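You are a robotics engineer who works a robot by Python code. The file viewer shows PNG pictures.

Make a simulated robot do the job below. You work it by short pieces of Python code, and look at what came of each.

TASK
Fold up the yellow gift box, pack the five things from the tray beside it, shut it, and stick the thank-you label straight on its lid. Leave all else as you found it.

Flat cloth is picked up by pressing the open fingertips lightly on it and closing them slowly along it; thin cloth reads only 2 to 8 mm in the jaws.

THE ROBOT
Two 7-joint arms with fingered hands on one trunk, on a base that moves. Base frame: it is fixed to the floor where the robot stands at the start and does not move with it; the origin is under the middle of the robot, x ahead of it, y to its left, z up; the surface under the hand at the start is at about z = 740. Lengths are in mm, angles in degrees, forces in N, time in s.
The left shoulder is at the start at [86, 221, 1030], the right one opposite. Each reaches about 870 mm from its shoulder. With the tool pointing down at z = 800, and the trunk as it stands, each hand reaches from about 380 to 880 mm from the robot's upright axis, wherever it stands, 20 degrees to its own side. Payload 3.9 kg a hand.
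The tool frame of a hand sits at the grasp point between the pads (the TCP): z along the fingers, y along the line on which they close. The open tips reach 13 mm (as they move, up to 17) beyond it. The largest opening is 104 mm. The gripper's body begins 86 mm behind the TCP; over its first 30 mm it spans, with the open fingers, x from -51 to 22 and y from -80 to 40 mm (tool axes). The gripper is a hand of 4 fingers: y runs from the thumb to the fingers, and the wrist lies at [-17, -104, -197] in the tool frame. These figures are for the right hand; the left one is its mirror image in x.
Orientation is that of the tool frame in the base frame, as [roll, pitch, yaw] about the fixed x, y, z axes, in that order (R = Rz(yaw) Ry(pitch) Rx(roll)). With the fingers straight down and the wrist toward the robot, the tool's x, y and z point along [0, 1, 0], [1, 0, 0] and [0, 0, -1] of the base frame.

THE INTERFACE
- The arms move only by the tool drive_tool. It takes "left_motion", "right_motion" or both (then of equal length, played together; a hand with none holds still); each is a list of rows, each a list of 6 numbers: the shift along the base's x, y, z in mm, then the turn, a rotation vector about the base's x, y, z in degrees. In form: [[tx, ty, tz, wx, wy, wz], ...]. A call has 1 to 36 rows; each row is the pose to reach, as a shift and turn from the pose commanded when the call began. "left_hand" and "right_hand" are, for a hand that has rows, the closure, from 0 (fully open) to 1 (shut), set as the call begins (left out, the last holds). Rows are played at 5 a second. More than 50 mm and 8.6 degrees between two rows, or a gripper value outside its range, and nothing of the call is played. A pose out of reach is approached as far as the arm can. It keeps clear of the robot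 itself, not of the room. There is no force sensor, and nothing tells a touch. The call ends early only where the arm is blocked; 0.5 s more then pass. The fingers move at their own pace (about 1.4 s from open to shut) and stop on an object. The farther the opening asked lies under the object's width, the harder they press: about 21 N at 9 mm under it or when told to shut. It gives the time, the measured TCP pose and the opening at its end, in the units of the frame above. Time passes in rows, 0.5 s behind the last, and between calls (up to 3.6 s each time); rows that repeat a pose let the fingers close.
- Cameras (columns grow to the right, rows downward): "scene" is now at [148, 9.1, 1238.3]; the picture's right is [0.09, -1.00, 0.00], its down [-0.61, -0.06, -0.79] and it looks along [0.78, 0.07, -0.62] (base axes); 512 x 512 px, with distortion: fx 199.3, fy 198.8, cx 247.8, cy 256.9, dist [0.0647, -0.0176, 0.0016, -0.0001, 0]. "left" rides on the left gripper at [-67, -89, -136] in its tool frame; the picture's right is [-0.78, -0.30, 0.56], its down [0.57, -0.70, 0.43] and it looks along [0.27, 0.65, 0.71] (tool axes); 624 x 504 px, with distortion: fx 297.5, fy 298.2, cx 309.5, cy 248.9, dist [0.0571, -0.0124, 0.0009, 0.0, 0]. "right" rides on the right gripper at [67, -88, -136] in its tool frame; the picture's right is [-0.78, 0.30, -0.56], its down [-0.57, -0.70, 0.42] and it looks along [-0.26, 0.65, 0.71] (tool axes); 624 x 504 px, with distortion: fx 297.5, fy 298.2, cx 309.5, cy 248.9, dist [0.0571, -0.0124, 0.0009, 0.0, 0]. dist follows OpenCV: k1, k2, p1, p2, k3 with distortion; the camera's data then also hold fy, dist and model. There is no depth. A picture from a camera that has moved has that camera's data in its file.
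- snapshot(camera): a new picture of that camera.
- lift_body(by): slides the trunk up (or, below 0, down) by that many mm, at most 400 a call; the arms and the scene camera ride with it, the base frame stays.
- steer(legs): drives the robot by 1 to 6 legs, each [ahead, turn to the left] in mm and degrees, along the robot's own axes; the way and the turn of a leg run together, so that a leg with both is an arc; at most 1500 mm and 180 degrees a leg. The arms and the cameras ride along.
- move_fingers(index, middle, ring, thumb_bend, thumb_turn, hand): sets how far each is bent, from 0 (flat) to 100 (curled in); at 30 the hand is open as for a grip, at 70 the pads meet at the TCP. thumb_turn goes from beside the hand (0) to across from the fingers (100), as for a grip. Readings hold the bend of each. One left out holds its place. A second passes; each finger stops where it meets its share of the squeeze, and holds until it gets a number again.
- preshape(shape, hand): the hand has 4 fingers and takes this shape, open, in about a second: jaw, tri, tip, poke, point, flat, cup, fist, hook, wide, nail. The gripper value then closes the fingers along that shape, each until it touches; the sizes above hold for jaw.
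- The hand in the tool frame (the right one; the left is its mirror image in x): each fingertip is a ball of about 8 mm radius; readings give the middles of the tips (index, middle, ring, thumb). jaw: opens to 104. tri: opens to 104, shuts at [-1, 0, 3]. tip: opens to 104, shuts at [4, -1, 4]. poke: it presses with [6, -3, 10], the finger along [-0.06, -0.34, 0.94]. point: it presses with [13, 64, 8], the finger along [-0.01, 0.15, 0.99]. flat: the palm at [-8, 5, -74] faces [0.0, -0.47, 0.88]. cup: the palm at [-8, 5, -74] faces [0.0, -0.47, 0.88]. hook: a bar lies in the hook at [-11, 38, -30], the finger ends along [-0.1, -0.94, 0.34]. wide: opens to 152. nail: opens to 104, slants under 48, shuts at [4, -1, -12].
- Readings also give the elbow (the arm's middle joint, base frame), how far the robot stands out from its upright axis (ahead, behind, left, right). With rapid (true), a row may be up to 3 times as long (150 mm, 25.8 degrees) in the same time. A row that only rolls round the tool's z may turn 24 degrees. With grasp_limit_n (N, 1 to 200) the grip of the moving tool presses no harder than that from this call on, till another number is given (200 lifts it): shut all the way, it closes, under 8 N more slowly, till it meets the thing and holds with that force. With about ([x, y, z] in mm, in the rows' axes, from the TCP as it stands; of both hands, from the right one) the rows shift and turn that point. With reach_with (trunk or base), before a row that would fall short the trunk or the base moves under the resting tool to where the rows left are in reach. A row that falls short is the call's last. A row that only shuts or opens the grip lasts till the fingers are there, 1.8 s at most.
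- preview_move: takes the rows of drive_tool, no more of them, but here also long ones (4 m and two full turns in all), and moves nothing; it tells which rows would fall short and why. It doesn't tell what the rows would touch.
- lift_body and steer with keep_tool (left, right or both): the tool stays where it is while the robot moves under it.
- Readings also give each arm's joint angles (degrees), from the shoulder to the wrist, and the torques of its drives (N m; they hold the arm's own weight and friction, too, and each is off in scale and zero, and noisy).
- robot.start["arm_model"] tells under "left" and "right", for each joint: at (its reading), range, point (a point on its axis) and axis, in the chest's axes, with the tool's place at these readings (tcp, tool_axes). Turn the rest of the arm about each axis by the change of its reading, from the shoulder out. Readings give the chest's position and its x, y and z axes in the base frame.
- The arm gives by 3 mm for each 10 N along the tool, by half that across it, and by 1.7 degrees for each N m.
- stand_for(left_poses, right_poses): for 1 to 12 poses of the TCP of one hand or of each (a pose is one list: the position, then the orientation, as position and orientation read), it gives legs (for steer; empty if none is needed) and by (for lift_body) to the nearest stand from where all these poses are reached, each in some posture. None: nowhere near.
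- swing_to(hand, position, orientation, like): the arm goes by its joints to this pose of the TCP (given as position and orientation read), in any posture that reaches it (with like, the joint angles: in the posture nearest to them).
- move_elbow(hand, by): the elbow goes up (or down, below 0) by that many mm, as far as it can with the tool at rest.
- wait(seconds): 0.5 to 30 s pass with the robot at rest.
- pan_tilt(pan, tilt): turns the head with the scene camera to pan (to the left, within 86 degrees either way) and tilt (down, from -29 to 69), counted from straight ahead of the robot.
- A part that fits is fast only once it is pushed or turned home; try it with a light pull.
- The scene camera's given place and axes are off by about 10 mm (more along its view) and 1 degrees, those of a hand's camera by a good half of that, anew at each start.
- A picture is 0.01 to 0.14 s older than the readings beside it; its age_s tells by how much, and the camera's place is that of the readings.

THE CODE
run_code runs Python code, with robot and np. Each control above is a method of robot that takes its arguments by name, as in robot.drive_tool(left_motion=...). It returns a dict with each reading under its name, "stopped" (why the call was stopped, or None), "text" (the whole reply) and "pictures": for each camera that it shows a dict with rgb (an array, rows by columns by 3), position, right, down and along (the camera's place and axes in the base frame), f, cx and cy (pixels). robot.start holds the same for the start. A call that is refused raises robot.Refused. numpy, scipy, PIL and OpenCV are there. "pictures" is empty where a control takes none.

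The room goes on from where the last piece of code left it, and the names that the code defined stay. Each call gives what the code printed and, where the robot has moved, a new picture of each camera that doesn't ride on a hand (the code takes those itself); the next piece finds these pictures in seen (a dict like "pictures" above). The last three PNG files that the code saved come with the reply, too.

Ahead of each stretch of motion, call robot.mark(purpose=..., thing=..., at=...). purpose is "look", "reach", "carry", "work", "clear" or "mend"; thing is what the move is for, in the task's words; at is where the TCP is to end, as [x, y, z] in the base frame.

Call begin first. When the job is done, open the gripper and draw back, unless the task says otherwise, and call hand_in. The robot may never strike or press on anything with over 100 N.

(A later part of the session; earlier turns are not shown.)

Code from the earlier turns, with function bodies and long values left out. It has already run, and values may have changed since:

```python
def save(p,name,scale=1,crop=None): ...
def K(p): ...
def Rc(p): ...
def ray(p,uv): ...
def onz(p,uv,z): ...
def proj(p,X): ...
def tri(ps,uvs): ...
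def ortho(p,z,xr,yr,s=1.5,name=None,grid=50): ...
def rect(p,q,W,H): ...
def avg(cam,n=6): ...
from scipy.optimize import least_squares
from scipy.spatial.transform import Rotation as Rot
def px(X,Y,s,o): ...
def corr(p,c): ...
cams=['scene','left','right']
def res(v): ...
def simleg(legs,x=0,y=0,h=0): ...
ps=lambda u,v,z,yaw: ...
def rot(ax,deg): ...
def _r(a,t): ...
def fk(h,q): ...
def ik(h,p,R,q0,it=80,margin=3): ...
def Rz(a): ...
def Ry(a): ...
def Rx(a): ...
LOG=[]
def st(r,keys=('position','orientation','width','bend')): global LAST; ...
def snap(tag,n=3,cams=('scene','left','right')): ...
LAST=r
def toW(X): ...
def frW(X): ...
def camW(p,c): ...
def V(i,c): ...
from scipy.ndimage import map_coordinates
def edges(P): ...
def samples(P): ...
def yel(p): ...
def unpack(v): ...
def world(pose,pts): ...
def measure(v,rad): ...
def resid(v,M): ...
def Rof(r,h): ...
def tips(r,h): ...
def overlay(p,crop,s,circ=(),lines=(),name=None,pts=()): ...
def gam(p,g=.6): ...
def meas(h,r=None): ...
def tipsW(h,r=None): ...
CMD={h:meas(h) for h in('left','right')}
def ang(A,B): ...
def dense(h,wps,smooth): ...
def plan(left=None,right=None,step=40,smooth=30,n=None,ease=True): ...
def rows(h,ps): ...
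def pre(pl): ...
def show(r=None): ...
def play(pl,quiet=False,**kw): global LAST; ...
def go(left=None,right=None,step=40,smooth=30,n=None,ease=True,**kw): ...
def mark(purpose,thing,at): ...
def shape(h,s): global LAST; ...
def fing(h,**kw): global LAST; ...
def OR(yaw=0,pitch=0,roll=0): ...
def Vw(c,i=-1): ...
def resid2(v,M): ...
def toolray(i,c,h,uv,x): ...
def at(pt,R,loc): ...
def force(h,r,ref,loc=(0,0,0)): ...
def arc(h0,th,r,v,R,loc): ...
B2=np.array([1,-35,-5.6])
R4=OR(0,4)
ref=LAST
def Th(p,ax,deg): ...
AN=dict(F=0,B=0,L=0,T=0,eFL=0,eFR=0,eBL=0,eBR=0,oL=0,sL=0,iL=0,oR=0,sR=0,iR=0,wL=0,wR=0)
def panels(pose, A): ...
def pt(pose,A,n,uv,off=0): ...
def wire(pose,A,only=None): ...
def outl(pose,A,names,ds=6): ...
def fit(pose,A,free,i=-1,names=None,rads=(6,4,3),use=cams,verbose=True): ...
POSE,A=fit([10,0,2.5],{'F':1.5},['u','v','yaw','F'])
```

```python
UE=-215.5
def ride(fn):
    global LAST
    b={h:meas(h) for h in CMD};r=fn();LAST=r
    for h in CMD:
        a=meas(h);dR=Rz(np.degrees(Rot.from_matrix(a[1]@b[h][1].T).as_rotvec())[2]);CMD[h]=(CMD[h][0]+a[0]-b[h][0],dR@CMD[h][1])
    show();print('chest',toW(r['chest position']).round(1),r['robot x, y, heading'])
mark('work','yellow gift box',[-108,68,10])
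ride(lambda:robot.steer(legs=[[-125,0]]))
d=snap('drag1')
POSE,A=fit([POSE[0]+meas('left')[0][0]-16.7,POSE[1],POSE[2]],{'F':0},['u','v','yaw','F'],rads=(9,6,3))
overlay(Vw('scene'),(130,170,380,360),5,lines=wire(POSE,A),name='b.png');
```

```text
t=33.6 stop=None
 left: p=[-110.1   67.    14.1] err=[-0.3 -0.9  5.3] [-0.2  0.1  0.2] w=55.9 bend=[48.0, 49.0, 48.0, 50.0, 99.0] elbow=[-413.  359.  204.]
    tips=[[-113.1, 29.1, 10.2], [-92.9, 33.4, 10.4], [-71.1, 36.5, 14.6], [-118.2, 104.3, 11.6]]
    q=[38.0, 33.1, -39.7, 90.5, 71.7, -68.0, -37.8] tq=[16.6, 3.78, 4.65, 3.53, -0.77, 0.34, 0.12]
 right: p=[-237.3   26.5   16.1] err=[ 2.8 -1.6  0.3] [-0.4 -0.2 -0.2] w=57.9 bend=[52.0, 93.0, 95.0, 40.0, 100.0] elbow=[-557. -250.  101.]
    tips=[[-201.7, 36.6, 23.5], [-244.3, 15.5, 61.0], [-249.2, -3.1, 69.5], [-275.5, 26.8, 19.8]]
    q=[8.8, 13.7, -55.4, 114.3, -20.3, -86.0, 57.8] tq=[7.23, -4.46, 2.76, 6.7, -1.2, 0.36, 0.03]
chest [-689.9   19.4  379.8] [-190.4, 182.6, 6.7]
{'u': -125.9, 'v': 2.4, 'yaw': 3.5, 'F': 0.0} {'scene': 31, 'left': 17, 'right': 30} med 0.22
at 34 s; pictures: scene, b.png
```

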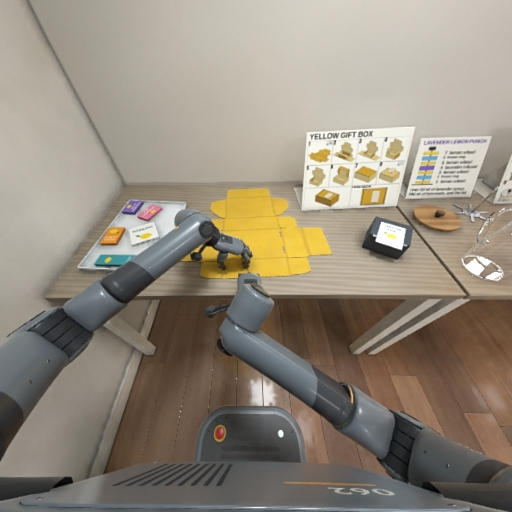

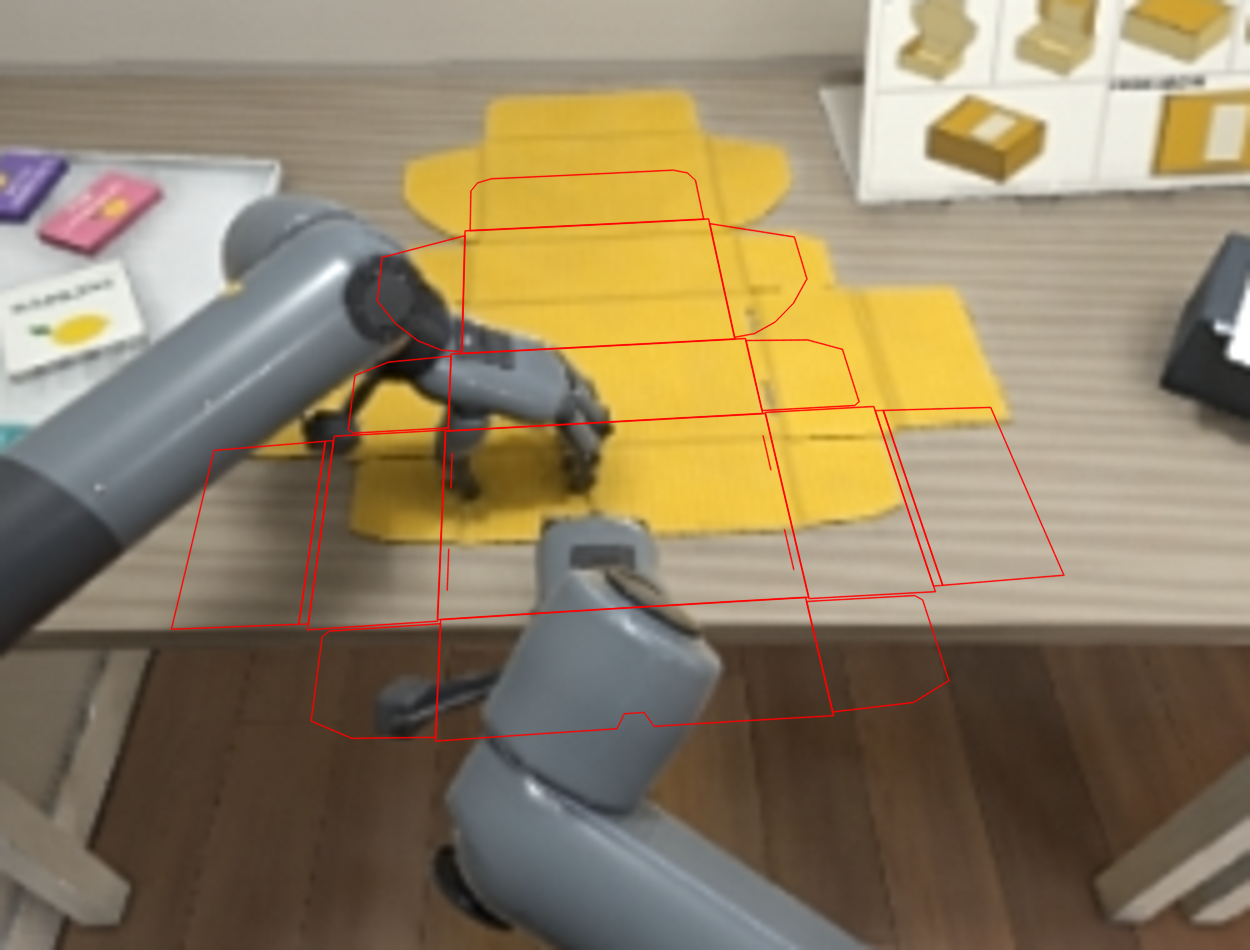

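```python
print('drag force',force('left',LAST,LOG[-2]['r']))
POSE,A=fit([8,0,2.9],{'F':0},['u','v','yaw','F'],rads=(6,4,3))
RH=OR(-80)
mark('mend','yellow gift box',[22,35,10])
go(left=[([-108,66,35],RH),([10,40,35],RH),([22,35,19],RH)],step=35,left_hand=0.0,quiet=True)
ref=LAST;show()
go(left=[([22,35,7],RH)],n=2)
print('F',force('left',LAST,ref))
d=snap('hold2');save(gam(d['right'],.7),'b.png',2)
```

```text
drag force [-5.1  2.   1.4]
{'u': 10.0, 'v': 0.3, 'yaw': 2.9, 'F': 0.7} {'scene': 268, 'left': 120, 'right': 111} med 0.17
t=35.3 stop=None
 left: p=[16.9 35.5 28.6] err=[-5.1  0.5  9.6] [-0.3 -0.1  0. ] w=101.3 bend=[30.0, 30.0, 30.0, 29.0, 98.0] elbow=[-323.  199.  308.]
    tips=[[15.5, -24.7, 25.2], [38.3, -21.5, 25.0], [61.6, -16.1, 27.5], [6.4, 94.5, 27.9]]
    q=[71.3, 8.9, -37.9, 23.5, 83.1, -66.8, -66.7] tq=[27.09, 4.4, 1.56, 6.57, -0.14, 0.27, 0.38]
 right: p=[-237.1   26.6   16.2] err=[ 3.  -1.5  0.4] [-0.4 -0.1 -0.2] w=57.9 bend=[52.0, 93.0, 95.0, 40.0, 100.0] elbow=[-557. -247.   98.]
    tips=[[-201.5, 36.6, 23.5], [-244.0, 15.6, 61.1], [-248.9, -3.0, 69.6], [-275.3, 26.9, 20.0]]
    q=[8.8, 13.7, -55.4, 114.3, -20.3, -86.1, 57.8] tq=[6.55, -3.8, 2.84, 7.56, -1.29, 0.48, 0.05]
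!! time_s: 35.9
left_position: [506.0, 290.4, 762.6]
left_orientation: [179.7, 0.0, 17.7]
left_width: 101.3
left_shape: jaw
left_bend: [30.0, 30.0, 30.0, 29.0, 98.0]
left_fingertips: [[-11.8, 59.1, 3.7], [11.2, 59.9, 3.9], [35.1, 58.6, 1.4], [0.0, -59.9, 0.4]]
left_joint angles: [72.6, 9.2, -45.0, 21.2, 90.8, -64.9, -68.2]
left_joint torques: [27.21, 3.83, 2.22, 5.56, -0.16, 0.12, 0.33]
left_elbow: [152.2, 405.3, 1054.9]
left hand out of reach, approached as far as the arm can: row 2 (row 2: the arm is stretched; short by 5.0 mm and 0.0 degrees)
right_position: [256.4, 248.2, 757.1]
right_orientation: [175.9, 0.4, 97.3]
right_width: 57.9
right_shape: nail
right_bend: [52.0, 93.0, 95.0, 40.0, 100.0]
right_fingertips: [[10.2, 36.0, -4.8], [-11.3, -3.6, -45.2], [-30.0, -7.8, -53.9], [0.1, -37.8, -6.5]]
right_joint angles: [8.8, 13.7, -55.4, 114.3, -20.2, -86.1, 57.8]
right_joint torques: [6.43, -3.1, 2.44, 7.25, -1.4, 0.45, 0.14]
right_elbow: [-24.1, -66.1, 840.8]
left joints allow a turn about the tool's z of: [0.0, 0.0]
trunk travel left (down, up): [-574.0, 366.0]
robot x, y, heading: [-190.2, 182.6, 6.7]
stands out: [762.0, 244.0, 289.0, 335.0]
chest position: [-190.3, 181.6, 1121.3]
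chest axes: [[0.9925, 0.1222, -0.0001], [-0.1222, 0.9925, 0.0], [0.0001, 0.0, 1.0]]
head pan, tilt: [0.0, 50.0]
t=35.9 stop=None
 left: p=[16.1 35.7 21.6] err=[-5.9  0.7 14.6] [-0.3 -0.1  0.1] w=101.3 bend=[30.0, 30.0, 30.0, 29.0, 98.0] elbow=[-320.  196.  314.]
    tips=[[14.9, -24.5, 18.2], [37.7, -21.3, 18.0], [61.0, -15.8, 20.5], [5.5, 94.7, 20.9]]
    q=[72.6, 9.2, -45.0, 21.2, 90.8, -64.9, -68.2] tq=[27.21, 3.83, 2.22, 5.56, -0.16, 0.12, 0.33]
 right: p=[-236.9   26.7   16.1] err=[ 3.3 -1.3  0.3] [-0.4 -0.1 -0.2] w=57.9 bend=[52.0, 93.0, 95.0, 40.0, 100.0] elbow=[-556. -248.  100.]
    tips=[[-201.3, 36.8, 23.4], [-243.8, 15.8, 61.0], [-248.7, -2.9, 69.5], [-275.1, 27.0, 19.9]]
    q=[8.8, 13.7, -55.4, 114.3, -20.2, -86.1, 57.8] tq=[6.43, -3.1, 2.44, 7.25, -1.4, 0.45, 0.14]
Traceback (most recent call last):
  File "code31", line 7, in <module>
    go(left=[([22,35,7],RH)],n=2)
    ~~^^^^^^^^^^^^^^^^^^^^^^^^^^^
  File "code12", line 63, in go
    def go(left=None,right=None,step=40,smooth=30,n=None,ease=True,**kw): return play(plan(left,right,step,smooth,n,ease),**kw)
                                                                                 ~~~~^^^^^^^^^^^^^^^^^^^^^^^^^^^^^^^^^^^^^^^^^^
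  File "code12", line 60, in play
    print('!!',r['text']);show();raise RuntimeError('stopped')
                                 ^^^^^^^^^^^^^^^^^^^^^^^^^^^^^
RuntimeError: stopped
at 36 s; pictures: scene
```

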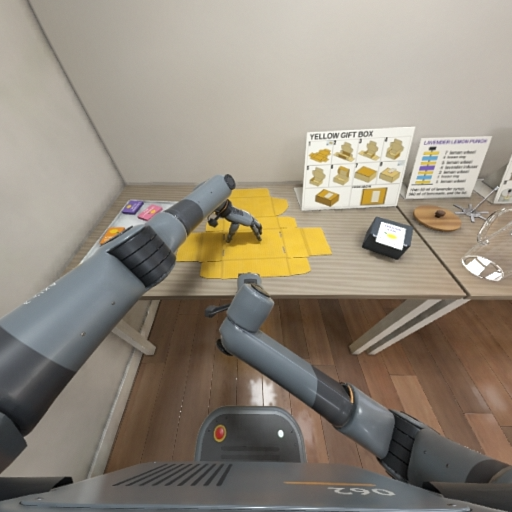

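```python
def sync(h,tol=4):
    p,R=meas(h)
    if np.linalg.norm(p-CMD[h][0])>tol: print('resync',h,(p-CMD[h][0]).round(1))
    CMD[h]=(p,R)
sync('left');sync('right')
def go(left=None,right=None,step=40,smooth=30,n=None,ease=True,**kw):
    pl=plan(left,right,step,smooth,n,ease);t=pre(pl)
    if not t.startswith('every row is in reach'): print(t);raise RuntimeError('reach')
    return play(pl,**kw)
go(left=[([-8,38,20],RH)],n=2)
ref=LAST
```

```text
resync left [-5.9  0.7 14.6]
t=36.8 stop=None
 left: p=[-6.7 37.  18.7] err=[ 1.3 -1.  -1.3] [ 0.1 -0.2  0.1] w=101.3 bend=[30.0, 30.0, 30.0, 29.0, 98.0] elbow=[-336.  270.  272.]
    tips=[[-7.9, -23.2, 14.9], [14.8, -19.9, 14.8], [38.1, -14.5, 17.3], [-17.3, 96.0, 18.4]]
    q=[61.8, 21.6, -49.5, 51.4, 87.1, -63.1, -52.7] tq=[26.92, 3.59, 6.26, 5.23, -0.14, 0.26, 0.3]
 right: p=[-237.    26.3   16.2] err=[-0.1 -0.4  0.1] [ 0.1 -0.   0. ] w=57.9 bend=[52.0, 93.0, 95.0, 40.0, 100.0] elbow=[-559. -247.   93.]
    tips=[[-201.3, 36.4, 23.5], [-243.8, 15.3, 61.1], [-248.7, -3.3, 69.6], [-275.1, 26.6, 20.0]]
    q=[8.9, 13.6, -55.3, 114.7, -20.1, -86.5, 57.5] tq=[6.94, -3.7, 2.74, 7.09, -1.38, 0.5, 0.1]
at 37 s; pictures: scene
```

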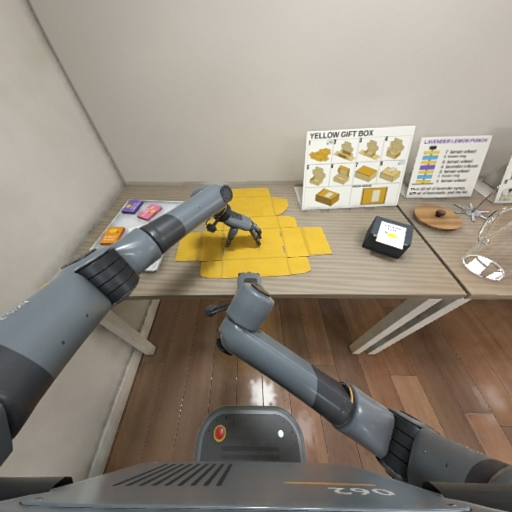

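```python
RH=OR(-80,1.7)
mark('work','yellow gift box',[-38,38,8])
go(left=[([-8,38,8],RH)],n=2,quiet=True);print('F',force('left',LAST,ref),meas('left')[0])
go(left=[([-38,38,8],RH)],n=3);print('F',force('left',LAST,ref))
d=snap('drag2')
for u0 in (10,-17): fit([u0,0,2.9],{},['u','v','yaw'],rads=(6,4,3))
```

```text
F [-2.3  2.  10.1] [-6.75269123 37.74862    12.11924124]
t=38.7 stop=None
 left: p=[-35.4  38.3  12.9] err=[2.6 0.3 4.9] [ 0.  -0.6  0.2] w=100.5 bend=[30.0, 29.0, 30.0, 28.0, 98.0] elbow=[-354.  305.  249.]
    tips=[[-36.5, -22.0, 11.0], [-13.2, -21.1, 11.0], [9.5, -13.1, 13.7], [-45.8, 98.1, 9.7]]
    q=[54.9, 27.0, -49.3, 65.4, 84.6, -60.7, -47.1] tq=[19.01, 2.95, 3.74, 4.1, -0.03, -1.1, 0.37]
 right: p=[-237.2   26.6   16.2] err=[-0.3 -0.2  0.1] [0. 0. 0.] w=57.9 bend=[52.0, 93.0, 95.0, 40.0, 100.0] elbow=[-559. -247.   93.]
    tips=[[-201.6, 36.7, 23.5], [-244.1, 15.6, 61.1], [-249.0, -3.0, 69.6], [-275.4, 26.9, 20.0]]
    q=[8.9, 13.6, -55.3, 114.7, -20.1, -86.5, 57.5] tq=[7.34, -3.49, 3.08, 7.04, -1.34, 0.42, 0.11]
F [ 4.  -1.   7.9]
{'u': 10.6, 'v': 0.6, 'yaw': 2.9} {'scene': 259, 'left': 113, 'right': 136} med 0.17
{'u': 10.6, 'v': 0.6, 'yaw': 2.9} {'scene': 259, 'left': 112, 'right': 136} med 0.17
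at 39 s; pictures: scene
```

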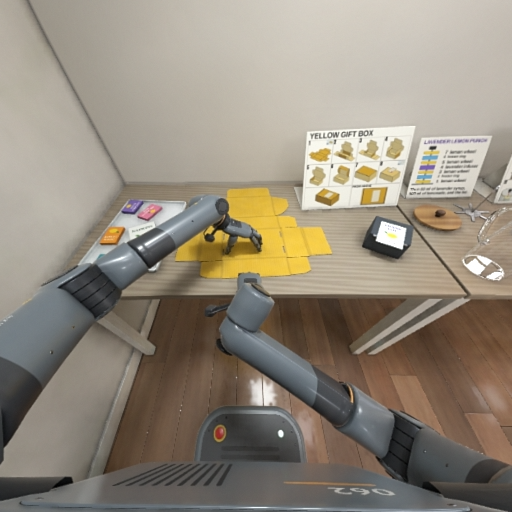

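```python
POSE=[10.6,.6,2.9]
Rm=OR(0,-5)
IL=np.array([-10.4,35.7,4.6]);IR=np.array([10.2,37,-4.8])
mark('reach','yellow gift box',at([115,-238,9],Rm,IR)[0])
go(left=[([-36,45,45],RH),at([92,228,45],Rm,IL),at([92,228,16],Rm,IL)],right=[([-225,10,50],R4),at([116,-238,45],Rm,IR),at([116,-238,16],Rm,IR)],step=42,left_hand=.45)
ref=LAST
go(left=[at([92,228,6.5],Rm,IL)],right=[at([116,-238,7.5],Rm,IR)],n=2)
print('F',force('left',LAST,ref,IL),force('right',LAST,ref,IR))
d=snap('hook');save(gam(d['left'],.7),'a.png',1.6);save(gam(d['right'],.7),'b.png',1.6)
```

```text
t=42.8 stop=None
 left: p=[ 56.8 238.6  22.9] err=[-0.   0.2 -0.8] [0.3 0.1 0.2] w=56.9 bend=[48.0, 48.0, 48.0, 48.0, 100.0] elbow=[-365.  349.  256.]
    tips=[[92.3, 228.9, 16.2], [92.3, 249.7, 17.0], [92.7, 272.0, 18.9], [20.4, 238.6, 22.9]]
    q=[51.8, 35.4, -49.5, 62.4, 42.8, -57.5, 36.3] tq=[25.31, 5.49, 6.87, 5.09, -0.8, 0.56, 0.34]
 right: p=[  76.3 -247.1   17.1] err=[-2.4  1.1  2.7] [ 0.3 -0.2 -0.1] w=57.9 bend=[52.0, 93.0, 95.0, 40.0, 100.0] elbow=[-358. -263.  242.]
    tips=[[112.6, -237.0, 18.9], [76.5, -258.7, 62.4], [73.0, -277.4, 71.3], [39.2, -247.1, 26.8]]
    q=[52.1, 21.7, -23.4, 44.0, 30.3, -57.7, 14.7] tq=[19.01, 6.51, 3.7, 6.54, -1.01, 0.59, 0.1]
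t=43.7 stop=None
 left: p=[ 55.6 238.4  14.8] err=[-1.3 -0.   0.6] [0.3 0.  0.2] w=56.8 bend=[49.0, 48.0, 48.0, 48.0, 100.0] elbow=[-365.  348.  254.]
    tips=[[91.1, 228.7, 8.2], [91.1, 249.5, 9.0], [91.5, 271.8, 10.8], [19.1, 238.3, 14.7]]
    q=[51.5, 34.7, -49.7, 61.2, 42.4, -56.3, 36.2] tq=[22.69, 4.89, 5.78, 4.74, -0.69, 0.4, 0.35]
 right: p=[  77.4 -247.8    7.3] err=[-1.3  0.4  1.4] [ 0.4 -0.2  0. ] w=57.9 bend=[52.0, 93.0, 95.0, 40.0, 100.0] elbow=[-356. -254.  245.]
    tips=[[113.7, -237.6, 9.2], [77.6, -259.4, 52.6], [74.2, -278.2, 61.5], [40.3, -247.8, 17.0]]
    q=[52.8, 21.0, -23.8, 41.1, 30.8, -55.8, 14.0] tq=[18.88, 5.86, 3.71, 6.45, -1.05, 0.71, 0.08]
F [-1.6 -0.   3.7] [-1.2 -0.1  0.9]
at 44 s; pictures: scene, a.png, b.png
```

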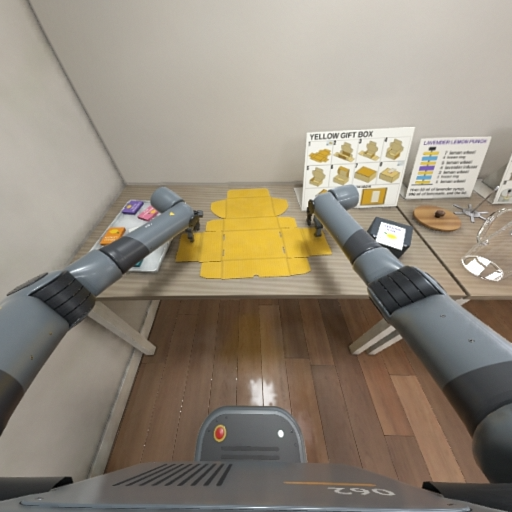

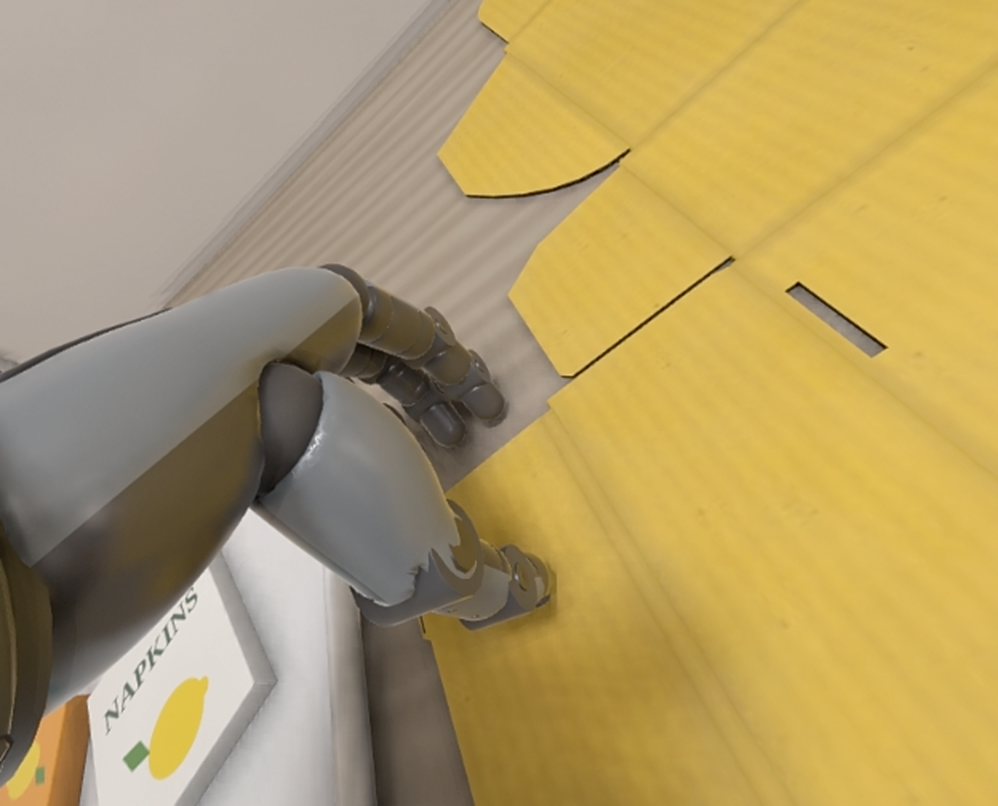

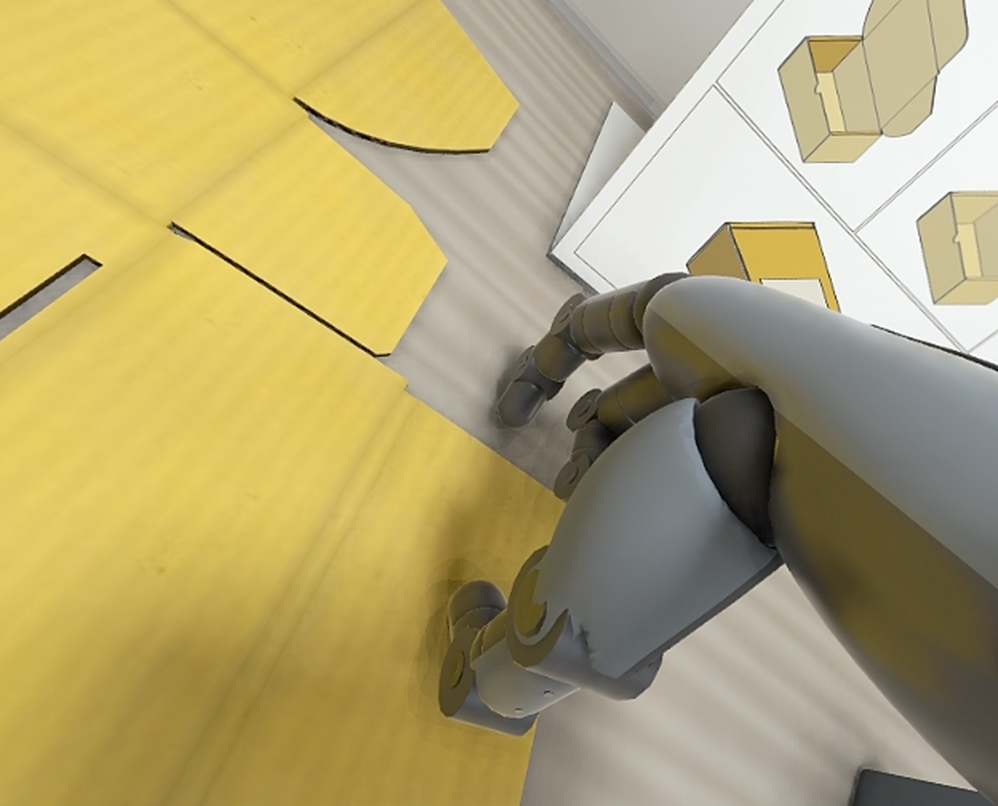

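```python
mark('work','yellow gift box',at([-96,-238,7],Rm,IR)[0])
go(left=[at([88,228,6.2],Rm,IL),at([-96,228,6.2],Rm,IL)],right=[at([110,-238,6],Rm,IR),at([-96,-238,6.5],Rm,IR)],step=20,smooth=1)
d=snap('pulled')
POSE,A=fit([-174,0,0],{},['u','v','yaw','F'],rads=(9,6,3))
overlay(Vw('scene'),(130,170,380,360),5,lines=wire(POSE,A),name='c.png');save(gam(d['left'],.7),'a.png',1.6);save(gam(d['right'],.7),'b.png',1.6)
```

```text
t=46.7 stop=None
 left: p=[-130.5  239.1   15.8] err=[0.6 0.7 1.9] [ 0.3 -0.2  0.2] w=56.9 bend=[49.0, 48.0, 48.0, 48.0, 100.0] elbow=[-500.  467.  235.]
    tips=[[-94.2, 228.3, 10.3], [-93.7, 250.0, 9.2], [-94.6, 272.5, 12.0], [-167.0, 239.0, 15.6]]
    q=[22.9, 57.9, -44.6, 113.8, 29.4, -66.3, 57.2] tq=[13.1, 5.56, 6.27, 5.18, -0.38, -0.25, 0.28]
 right: p=[-135.  -246.     7.7] err=[-1.7  2.2  2.8] [ 0.4 -0.2 -0.1] w=57.5 bend=[53.0, 93.0, 95.0, 40.0, 100.0] elbow=[-556. -347.  138.]
    tips=[[-98.7, -235.8, 9.6], [-134.8, -257.6, 53.0], [-138.3, -276.3, 61.9], [-172.1, -245.9, 17.4]]
    q=[7.7, 31.7, -17.3, 109.3, 19.5, -75.2, 27.1] tq=[9.72, 5.04, 5.22, 5.87, -0.98, 0.28, -0.01]
{'u': -172.4, 'v': 4.1, 'yaw': -0.5, 'F': -2.7} {'scene': 282, 'left': 75, 'right': 68} med 0.19
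at 47 s; pictures: scene, c.png, a.png, b.png
```

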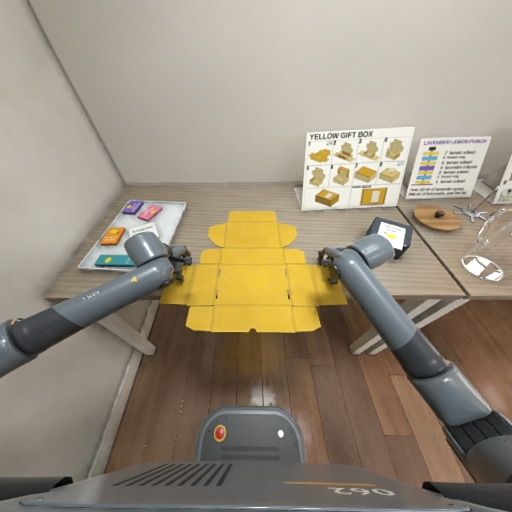

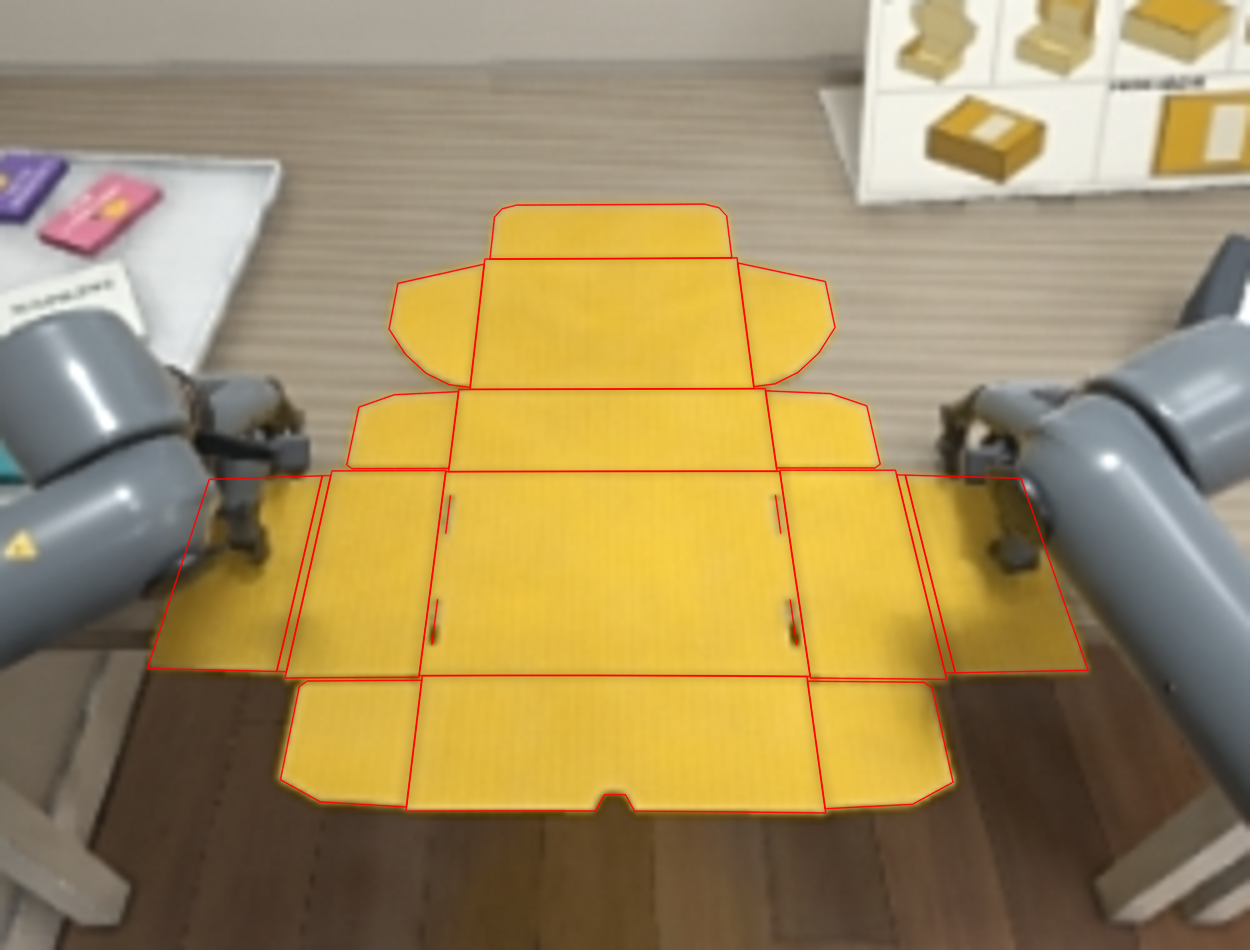

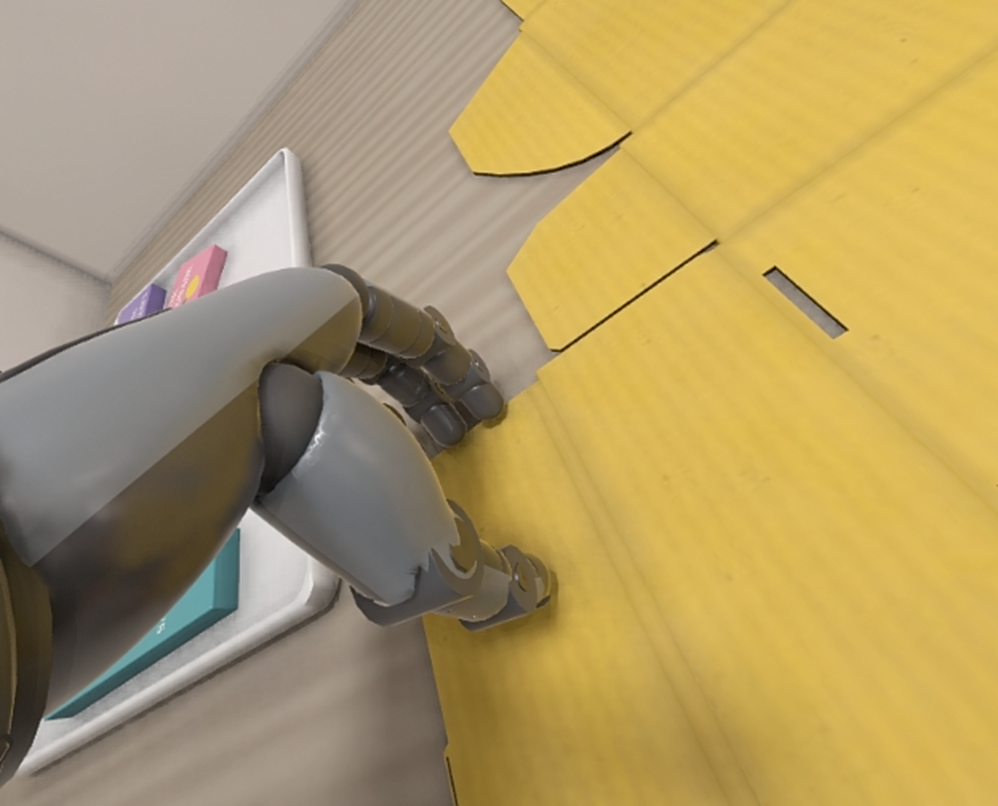

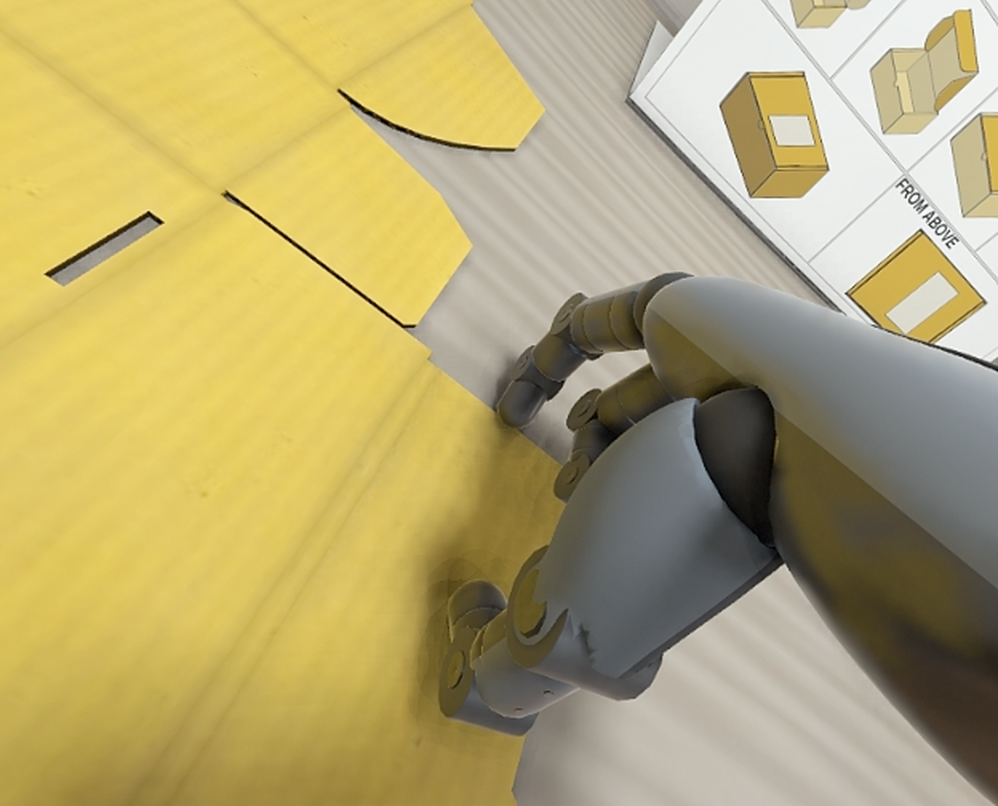

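```python
RH=OR(-80,1);RF=OR(25,28)
pl=plan(left=[([-126,235,50],Rm),([-165,66,45],RH),([-165,66,10],RH)],right=[([-130,-246,50],Rm),at([-340,-70,45],RF,B2),at([-358,-60,20],RF,B2),at([-354,-56,-17],RF,B2),at([-318,-50,-17],RF,B2)],smooth=12,step=38)
t=pre(pl);print(len(pl['left']),t)
if t.startswith('every'):
    mark('reach','yellow gift box',pl['right'][-1][0]);play(pl)
    d=snap('underF');save(gam(d['left'],.7),'a.png',1.6);save(gam(d['right'],.7),'b.png',1.6)
```

```text
17 every row is in reach
left fingertips at the last pose, as now bent (base frame): [[324.0, 259.0, 748.0], [344.0, 265.0, 748.0], [365.0, 273.0, 751.0], [311.0, 332.0, 747.0]]
right fingertips at the last pose, as now bent (base frame): [[233.0, 203.0, 758.0], [199.0, 156.0, 776.0], [203.0, 136.0, 781.0], [183.0, 159.0, 725.0]]
t=50.6 stop=None
 left: p=[-165.2   66.2   16.3] err=[-0.2  0.2  6.3] [ 0.4 -0.1  0.1] w=56.7 bend=[48.0, 48.0, 48.0, 48.0, 100.0] elbow=[-418.  420.  250.]
    tips=[[-169.1, 29.0, 12.9], [-147.8, 32.9, 12.0], [-126.1, 36.3, 15.8], [-172.4, 103.6, 12.6]]
    q=[41.5, 49.0, -55.3, 105.7, 77.6, -53.7, -27.1] tq=[12.65, 4.52, 3.32, 3.25, -0.31, -0.63, 0.27]
 right: p=[-289.   -38.6   -4.6] err=[-1.9 -1.8  0.9] [-0.1 -0.  -0.1] w=58.4 bend=[52.0, 93.0, 95.0, 40.0, 100.0] elbow=[-762. -278.  132.]
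    tips=[[-266.6, -16.8, 16.5], [-306.4, -59.1, 33.7], [-305.6, -79.3, 39.4], [-322.0, -54.1, -17.6]]
    q=[-30.7, 20.5, -39.8, 125.7, -22.7, -26.1, 22.0] tq=[0.89, -0.88, 0.51, 9.19, -1.11, 1.2, 0.03]
at 51 s; pictures: scene, a.png, b.png
```

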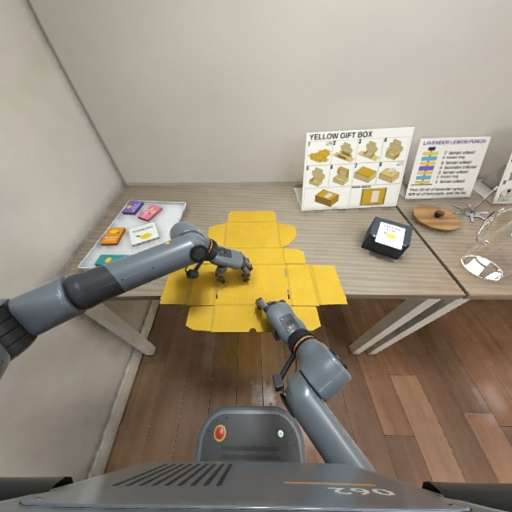

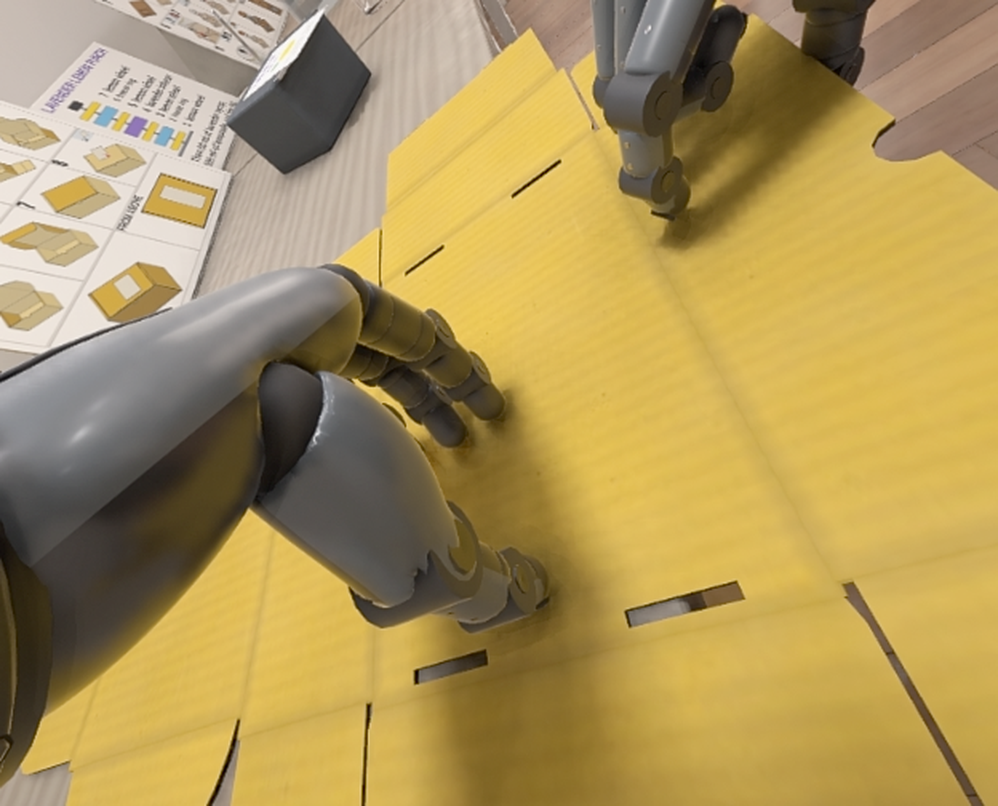

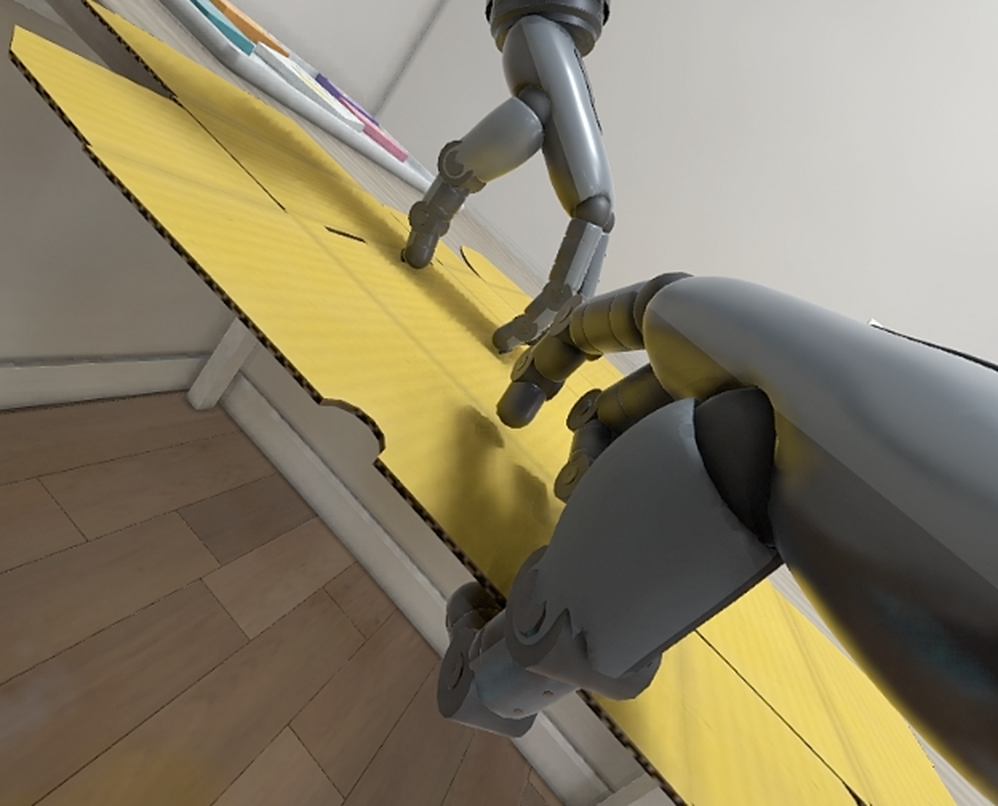

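```python
def farc(th,r,off,h0=-252.4,v=-50):
    t=np.radians(th);return [h0-r*np.cos(t)-off*np.sin(t),v,1+r*np.sin(t)-off*np.cos(t)]
ths=np.linspace(0,125,12)
W=[at(farc(t,66,10),OR(25*(1-f),28-13*f),B2) for t,f in zip(ths,np.linspace(0,1,12))]
mark('work','yellow gift box',W[-1][0]);ref=LAST
go(right=W,step=16,smooth=4)
d=snap('F125');save(gam(d['left'],.7),'a.png',1.6);save(gam(d['right'],.7),'b.png',1.6)
POSE,A=fit(POSE,{'F':125},['u','v','yaw','F','eFL','eFR'],rads=(9,6,3))
overlay(Vw('scene'),(130,170,380,360),5,lines=wire(POSE,A),name='c.png');
```

```text
t=53.7 stop=None
 left: p=[-161.9   68.2   14.6] err=[3.1 2.2 4.6] [ 0.5 -0.5 -0.2] w=57.3 bend=[48.0, 48.0, 48.0, 49.0, 100.0] elbow=[-417.  421.  250.]
    tips=[[-166.0, 31.0, 11.1], [-144.1, 33.4, 11.1], [-123.0, 38.1, 14.3], [-166.9, 106.3, 12.9]]
    q=[41.7, 49.0, -55.4, 105.5, 77.4, -53.8, -27.6] tq=[11.18, 3.17, 3.15, 4.19, 0.35, -0.24, 0.45]
 right: p=[-189.7  -51.8   67.8] err=[-2.2 -0.8  3.4] [-0.1 -0.2  0.1] w=57.9 bend=[52.0, 93.0, 95.0, 40.0, 100.0] elbow=[-604. -251.   94.]
    tips=[[-156.3, -41.5, 81.9], [-205.0, -63.0, 110.5], [-211.3, -81.7, 117.8], [-226.7, -51.9, 64.5]]
    q=[-0.6, 13.0, -40.9, 121.5, -25.5, -73.2, 42.9] tq=[7.82, -3.06, 1.95, 7.47, -1.12, 1.32, 0.28]
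{'u': -166.9, 'v': 7.9, 'yaw': 2.5, 'F': 118.1, 'eFL': 0.0, 'eFR': 8.5} {'scene': 61, 'left': 26, 'right': 15} med 0.57
at 54 s; pictures: scene, a.png, b.png, c.png
```

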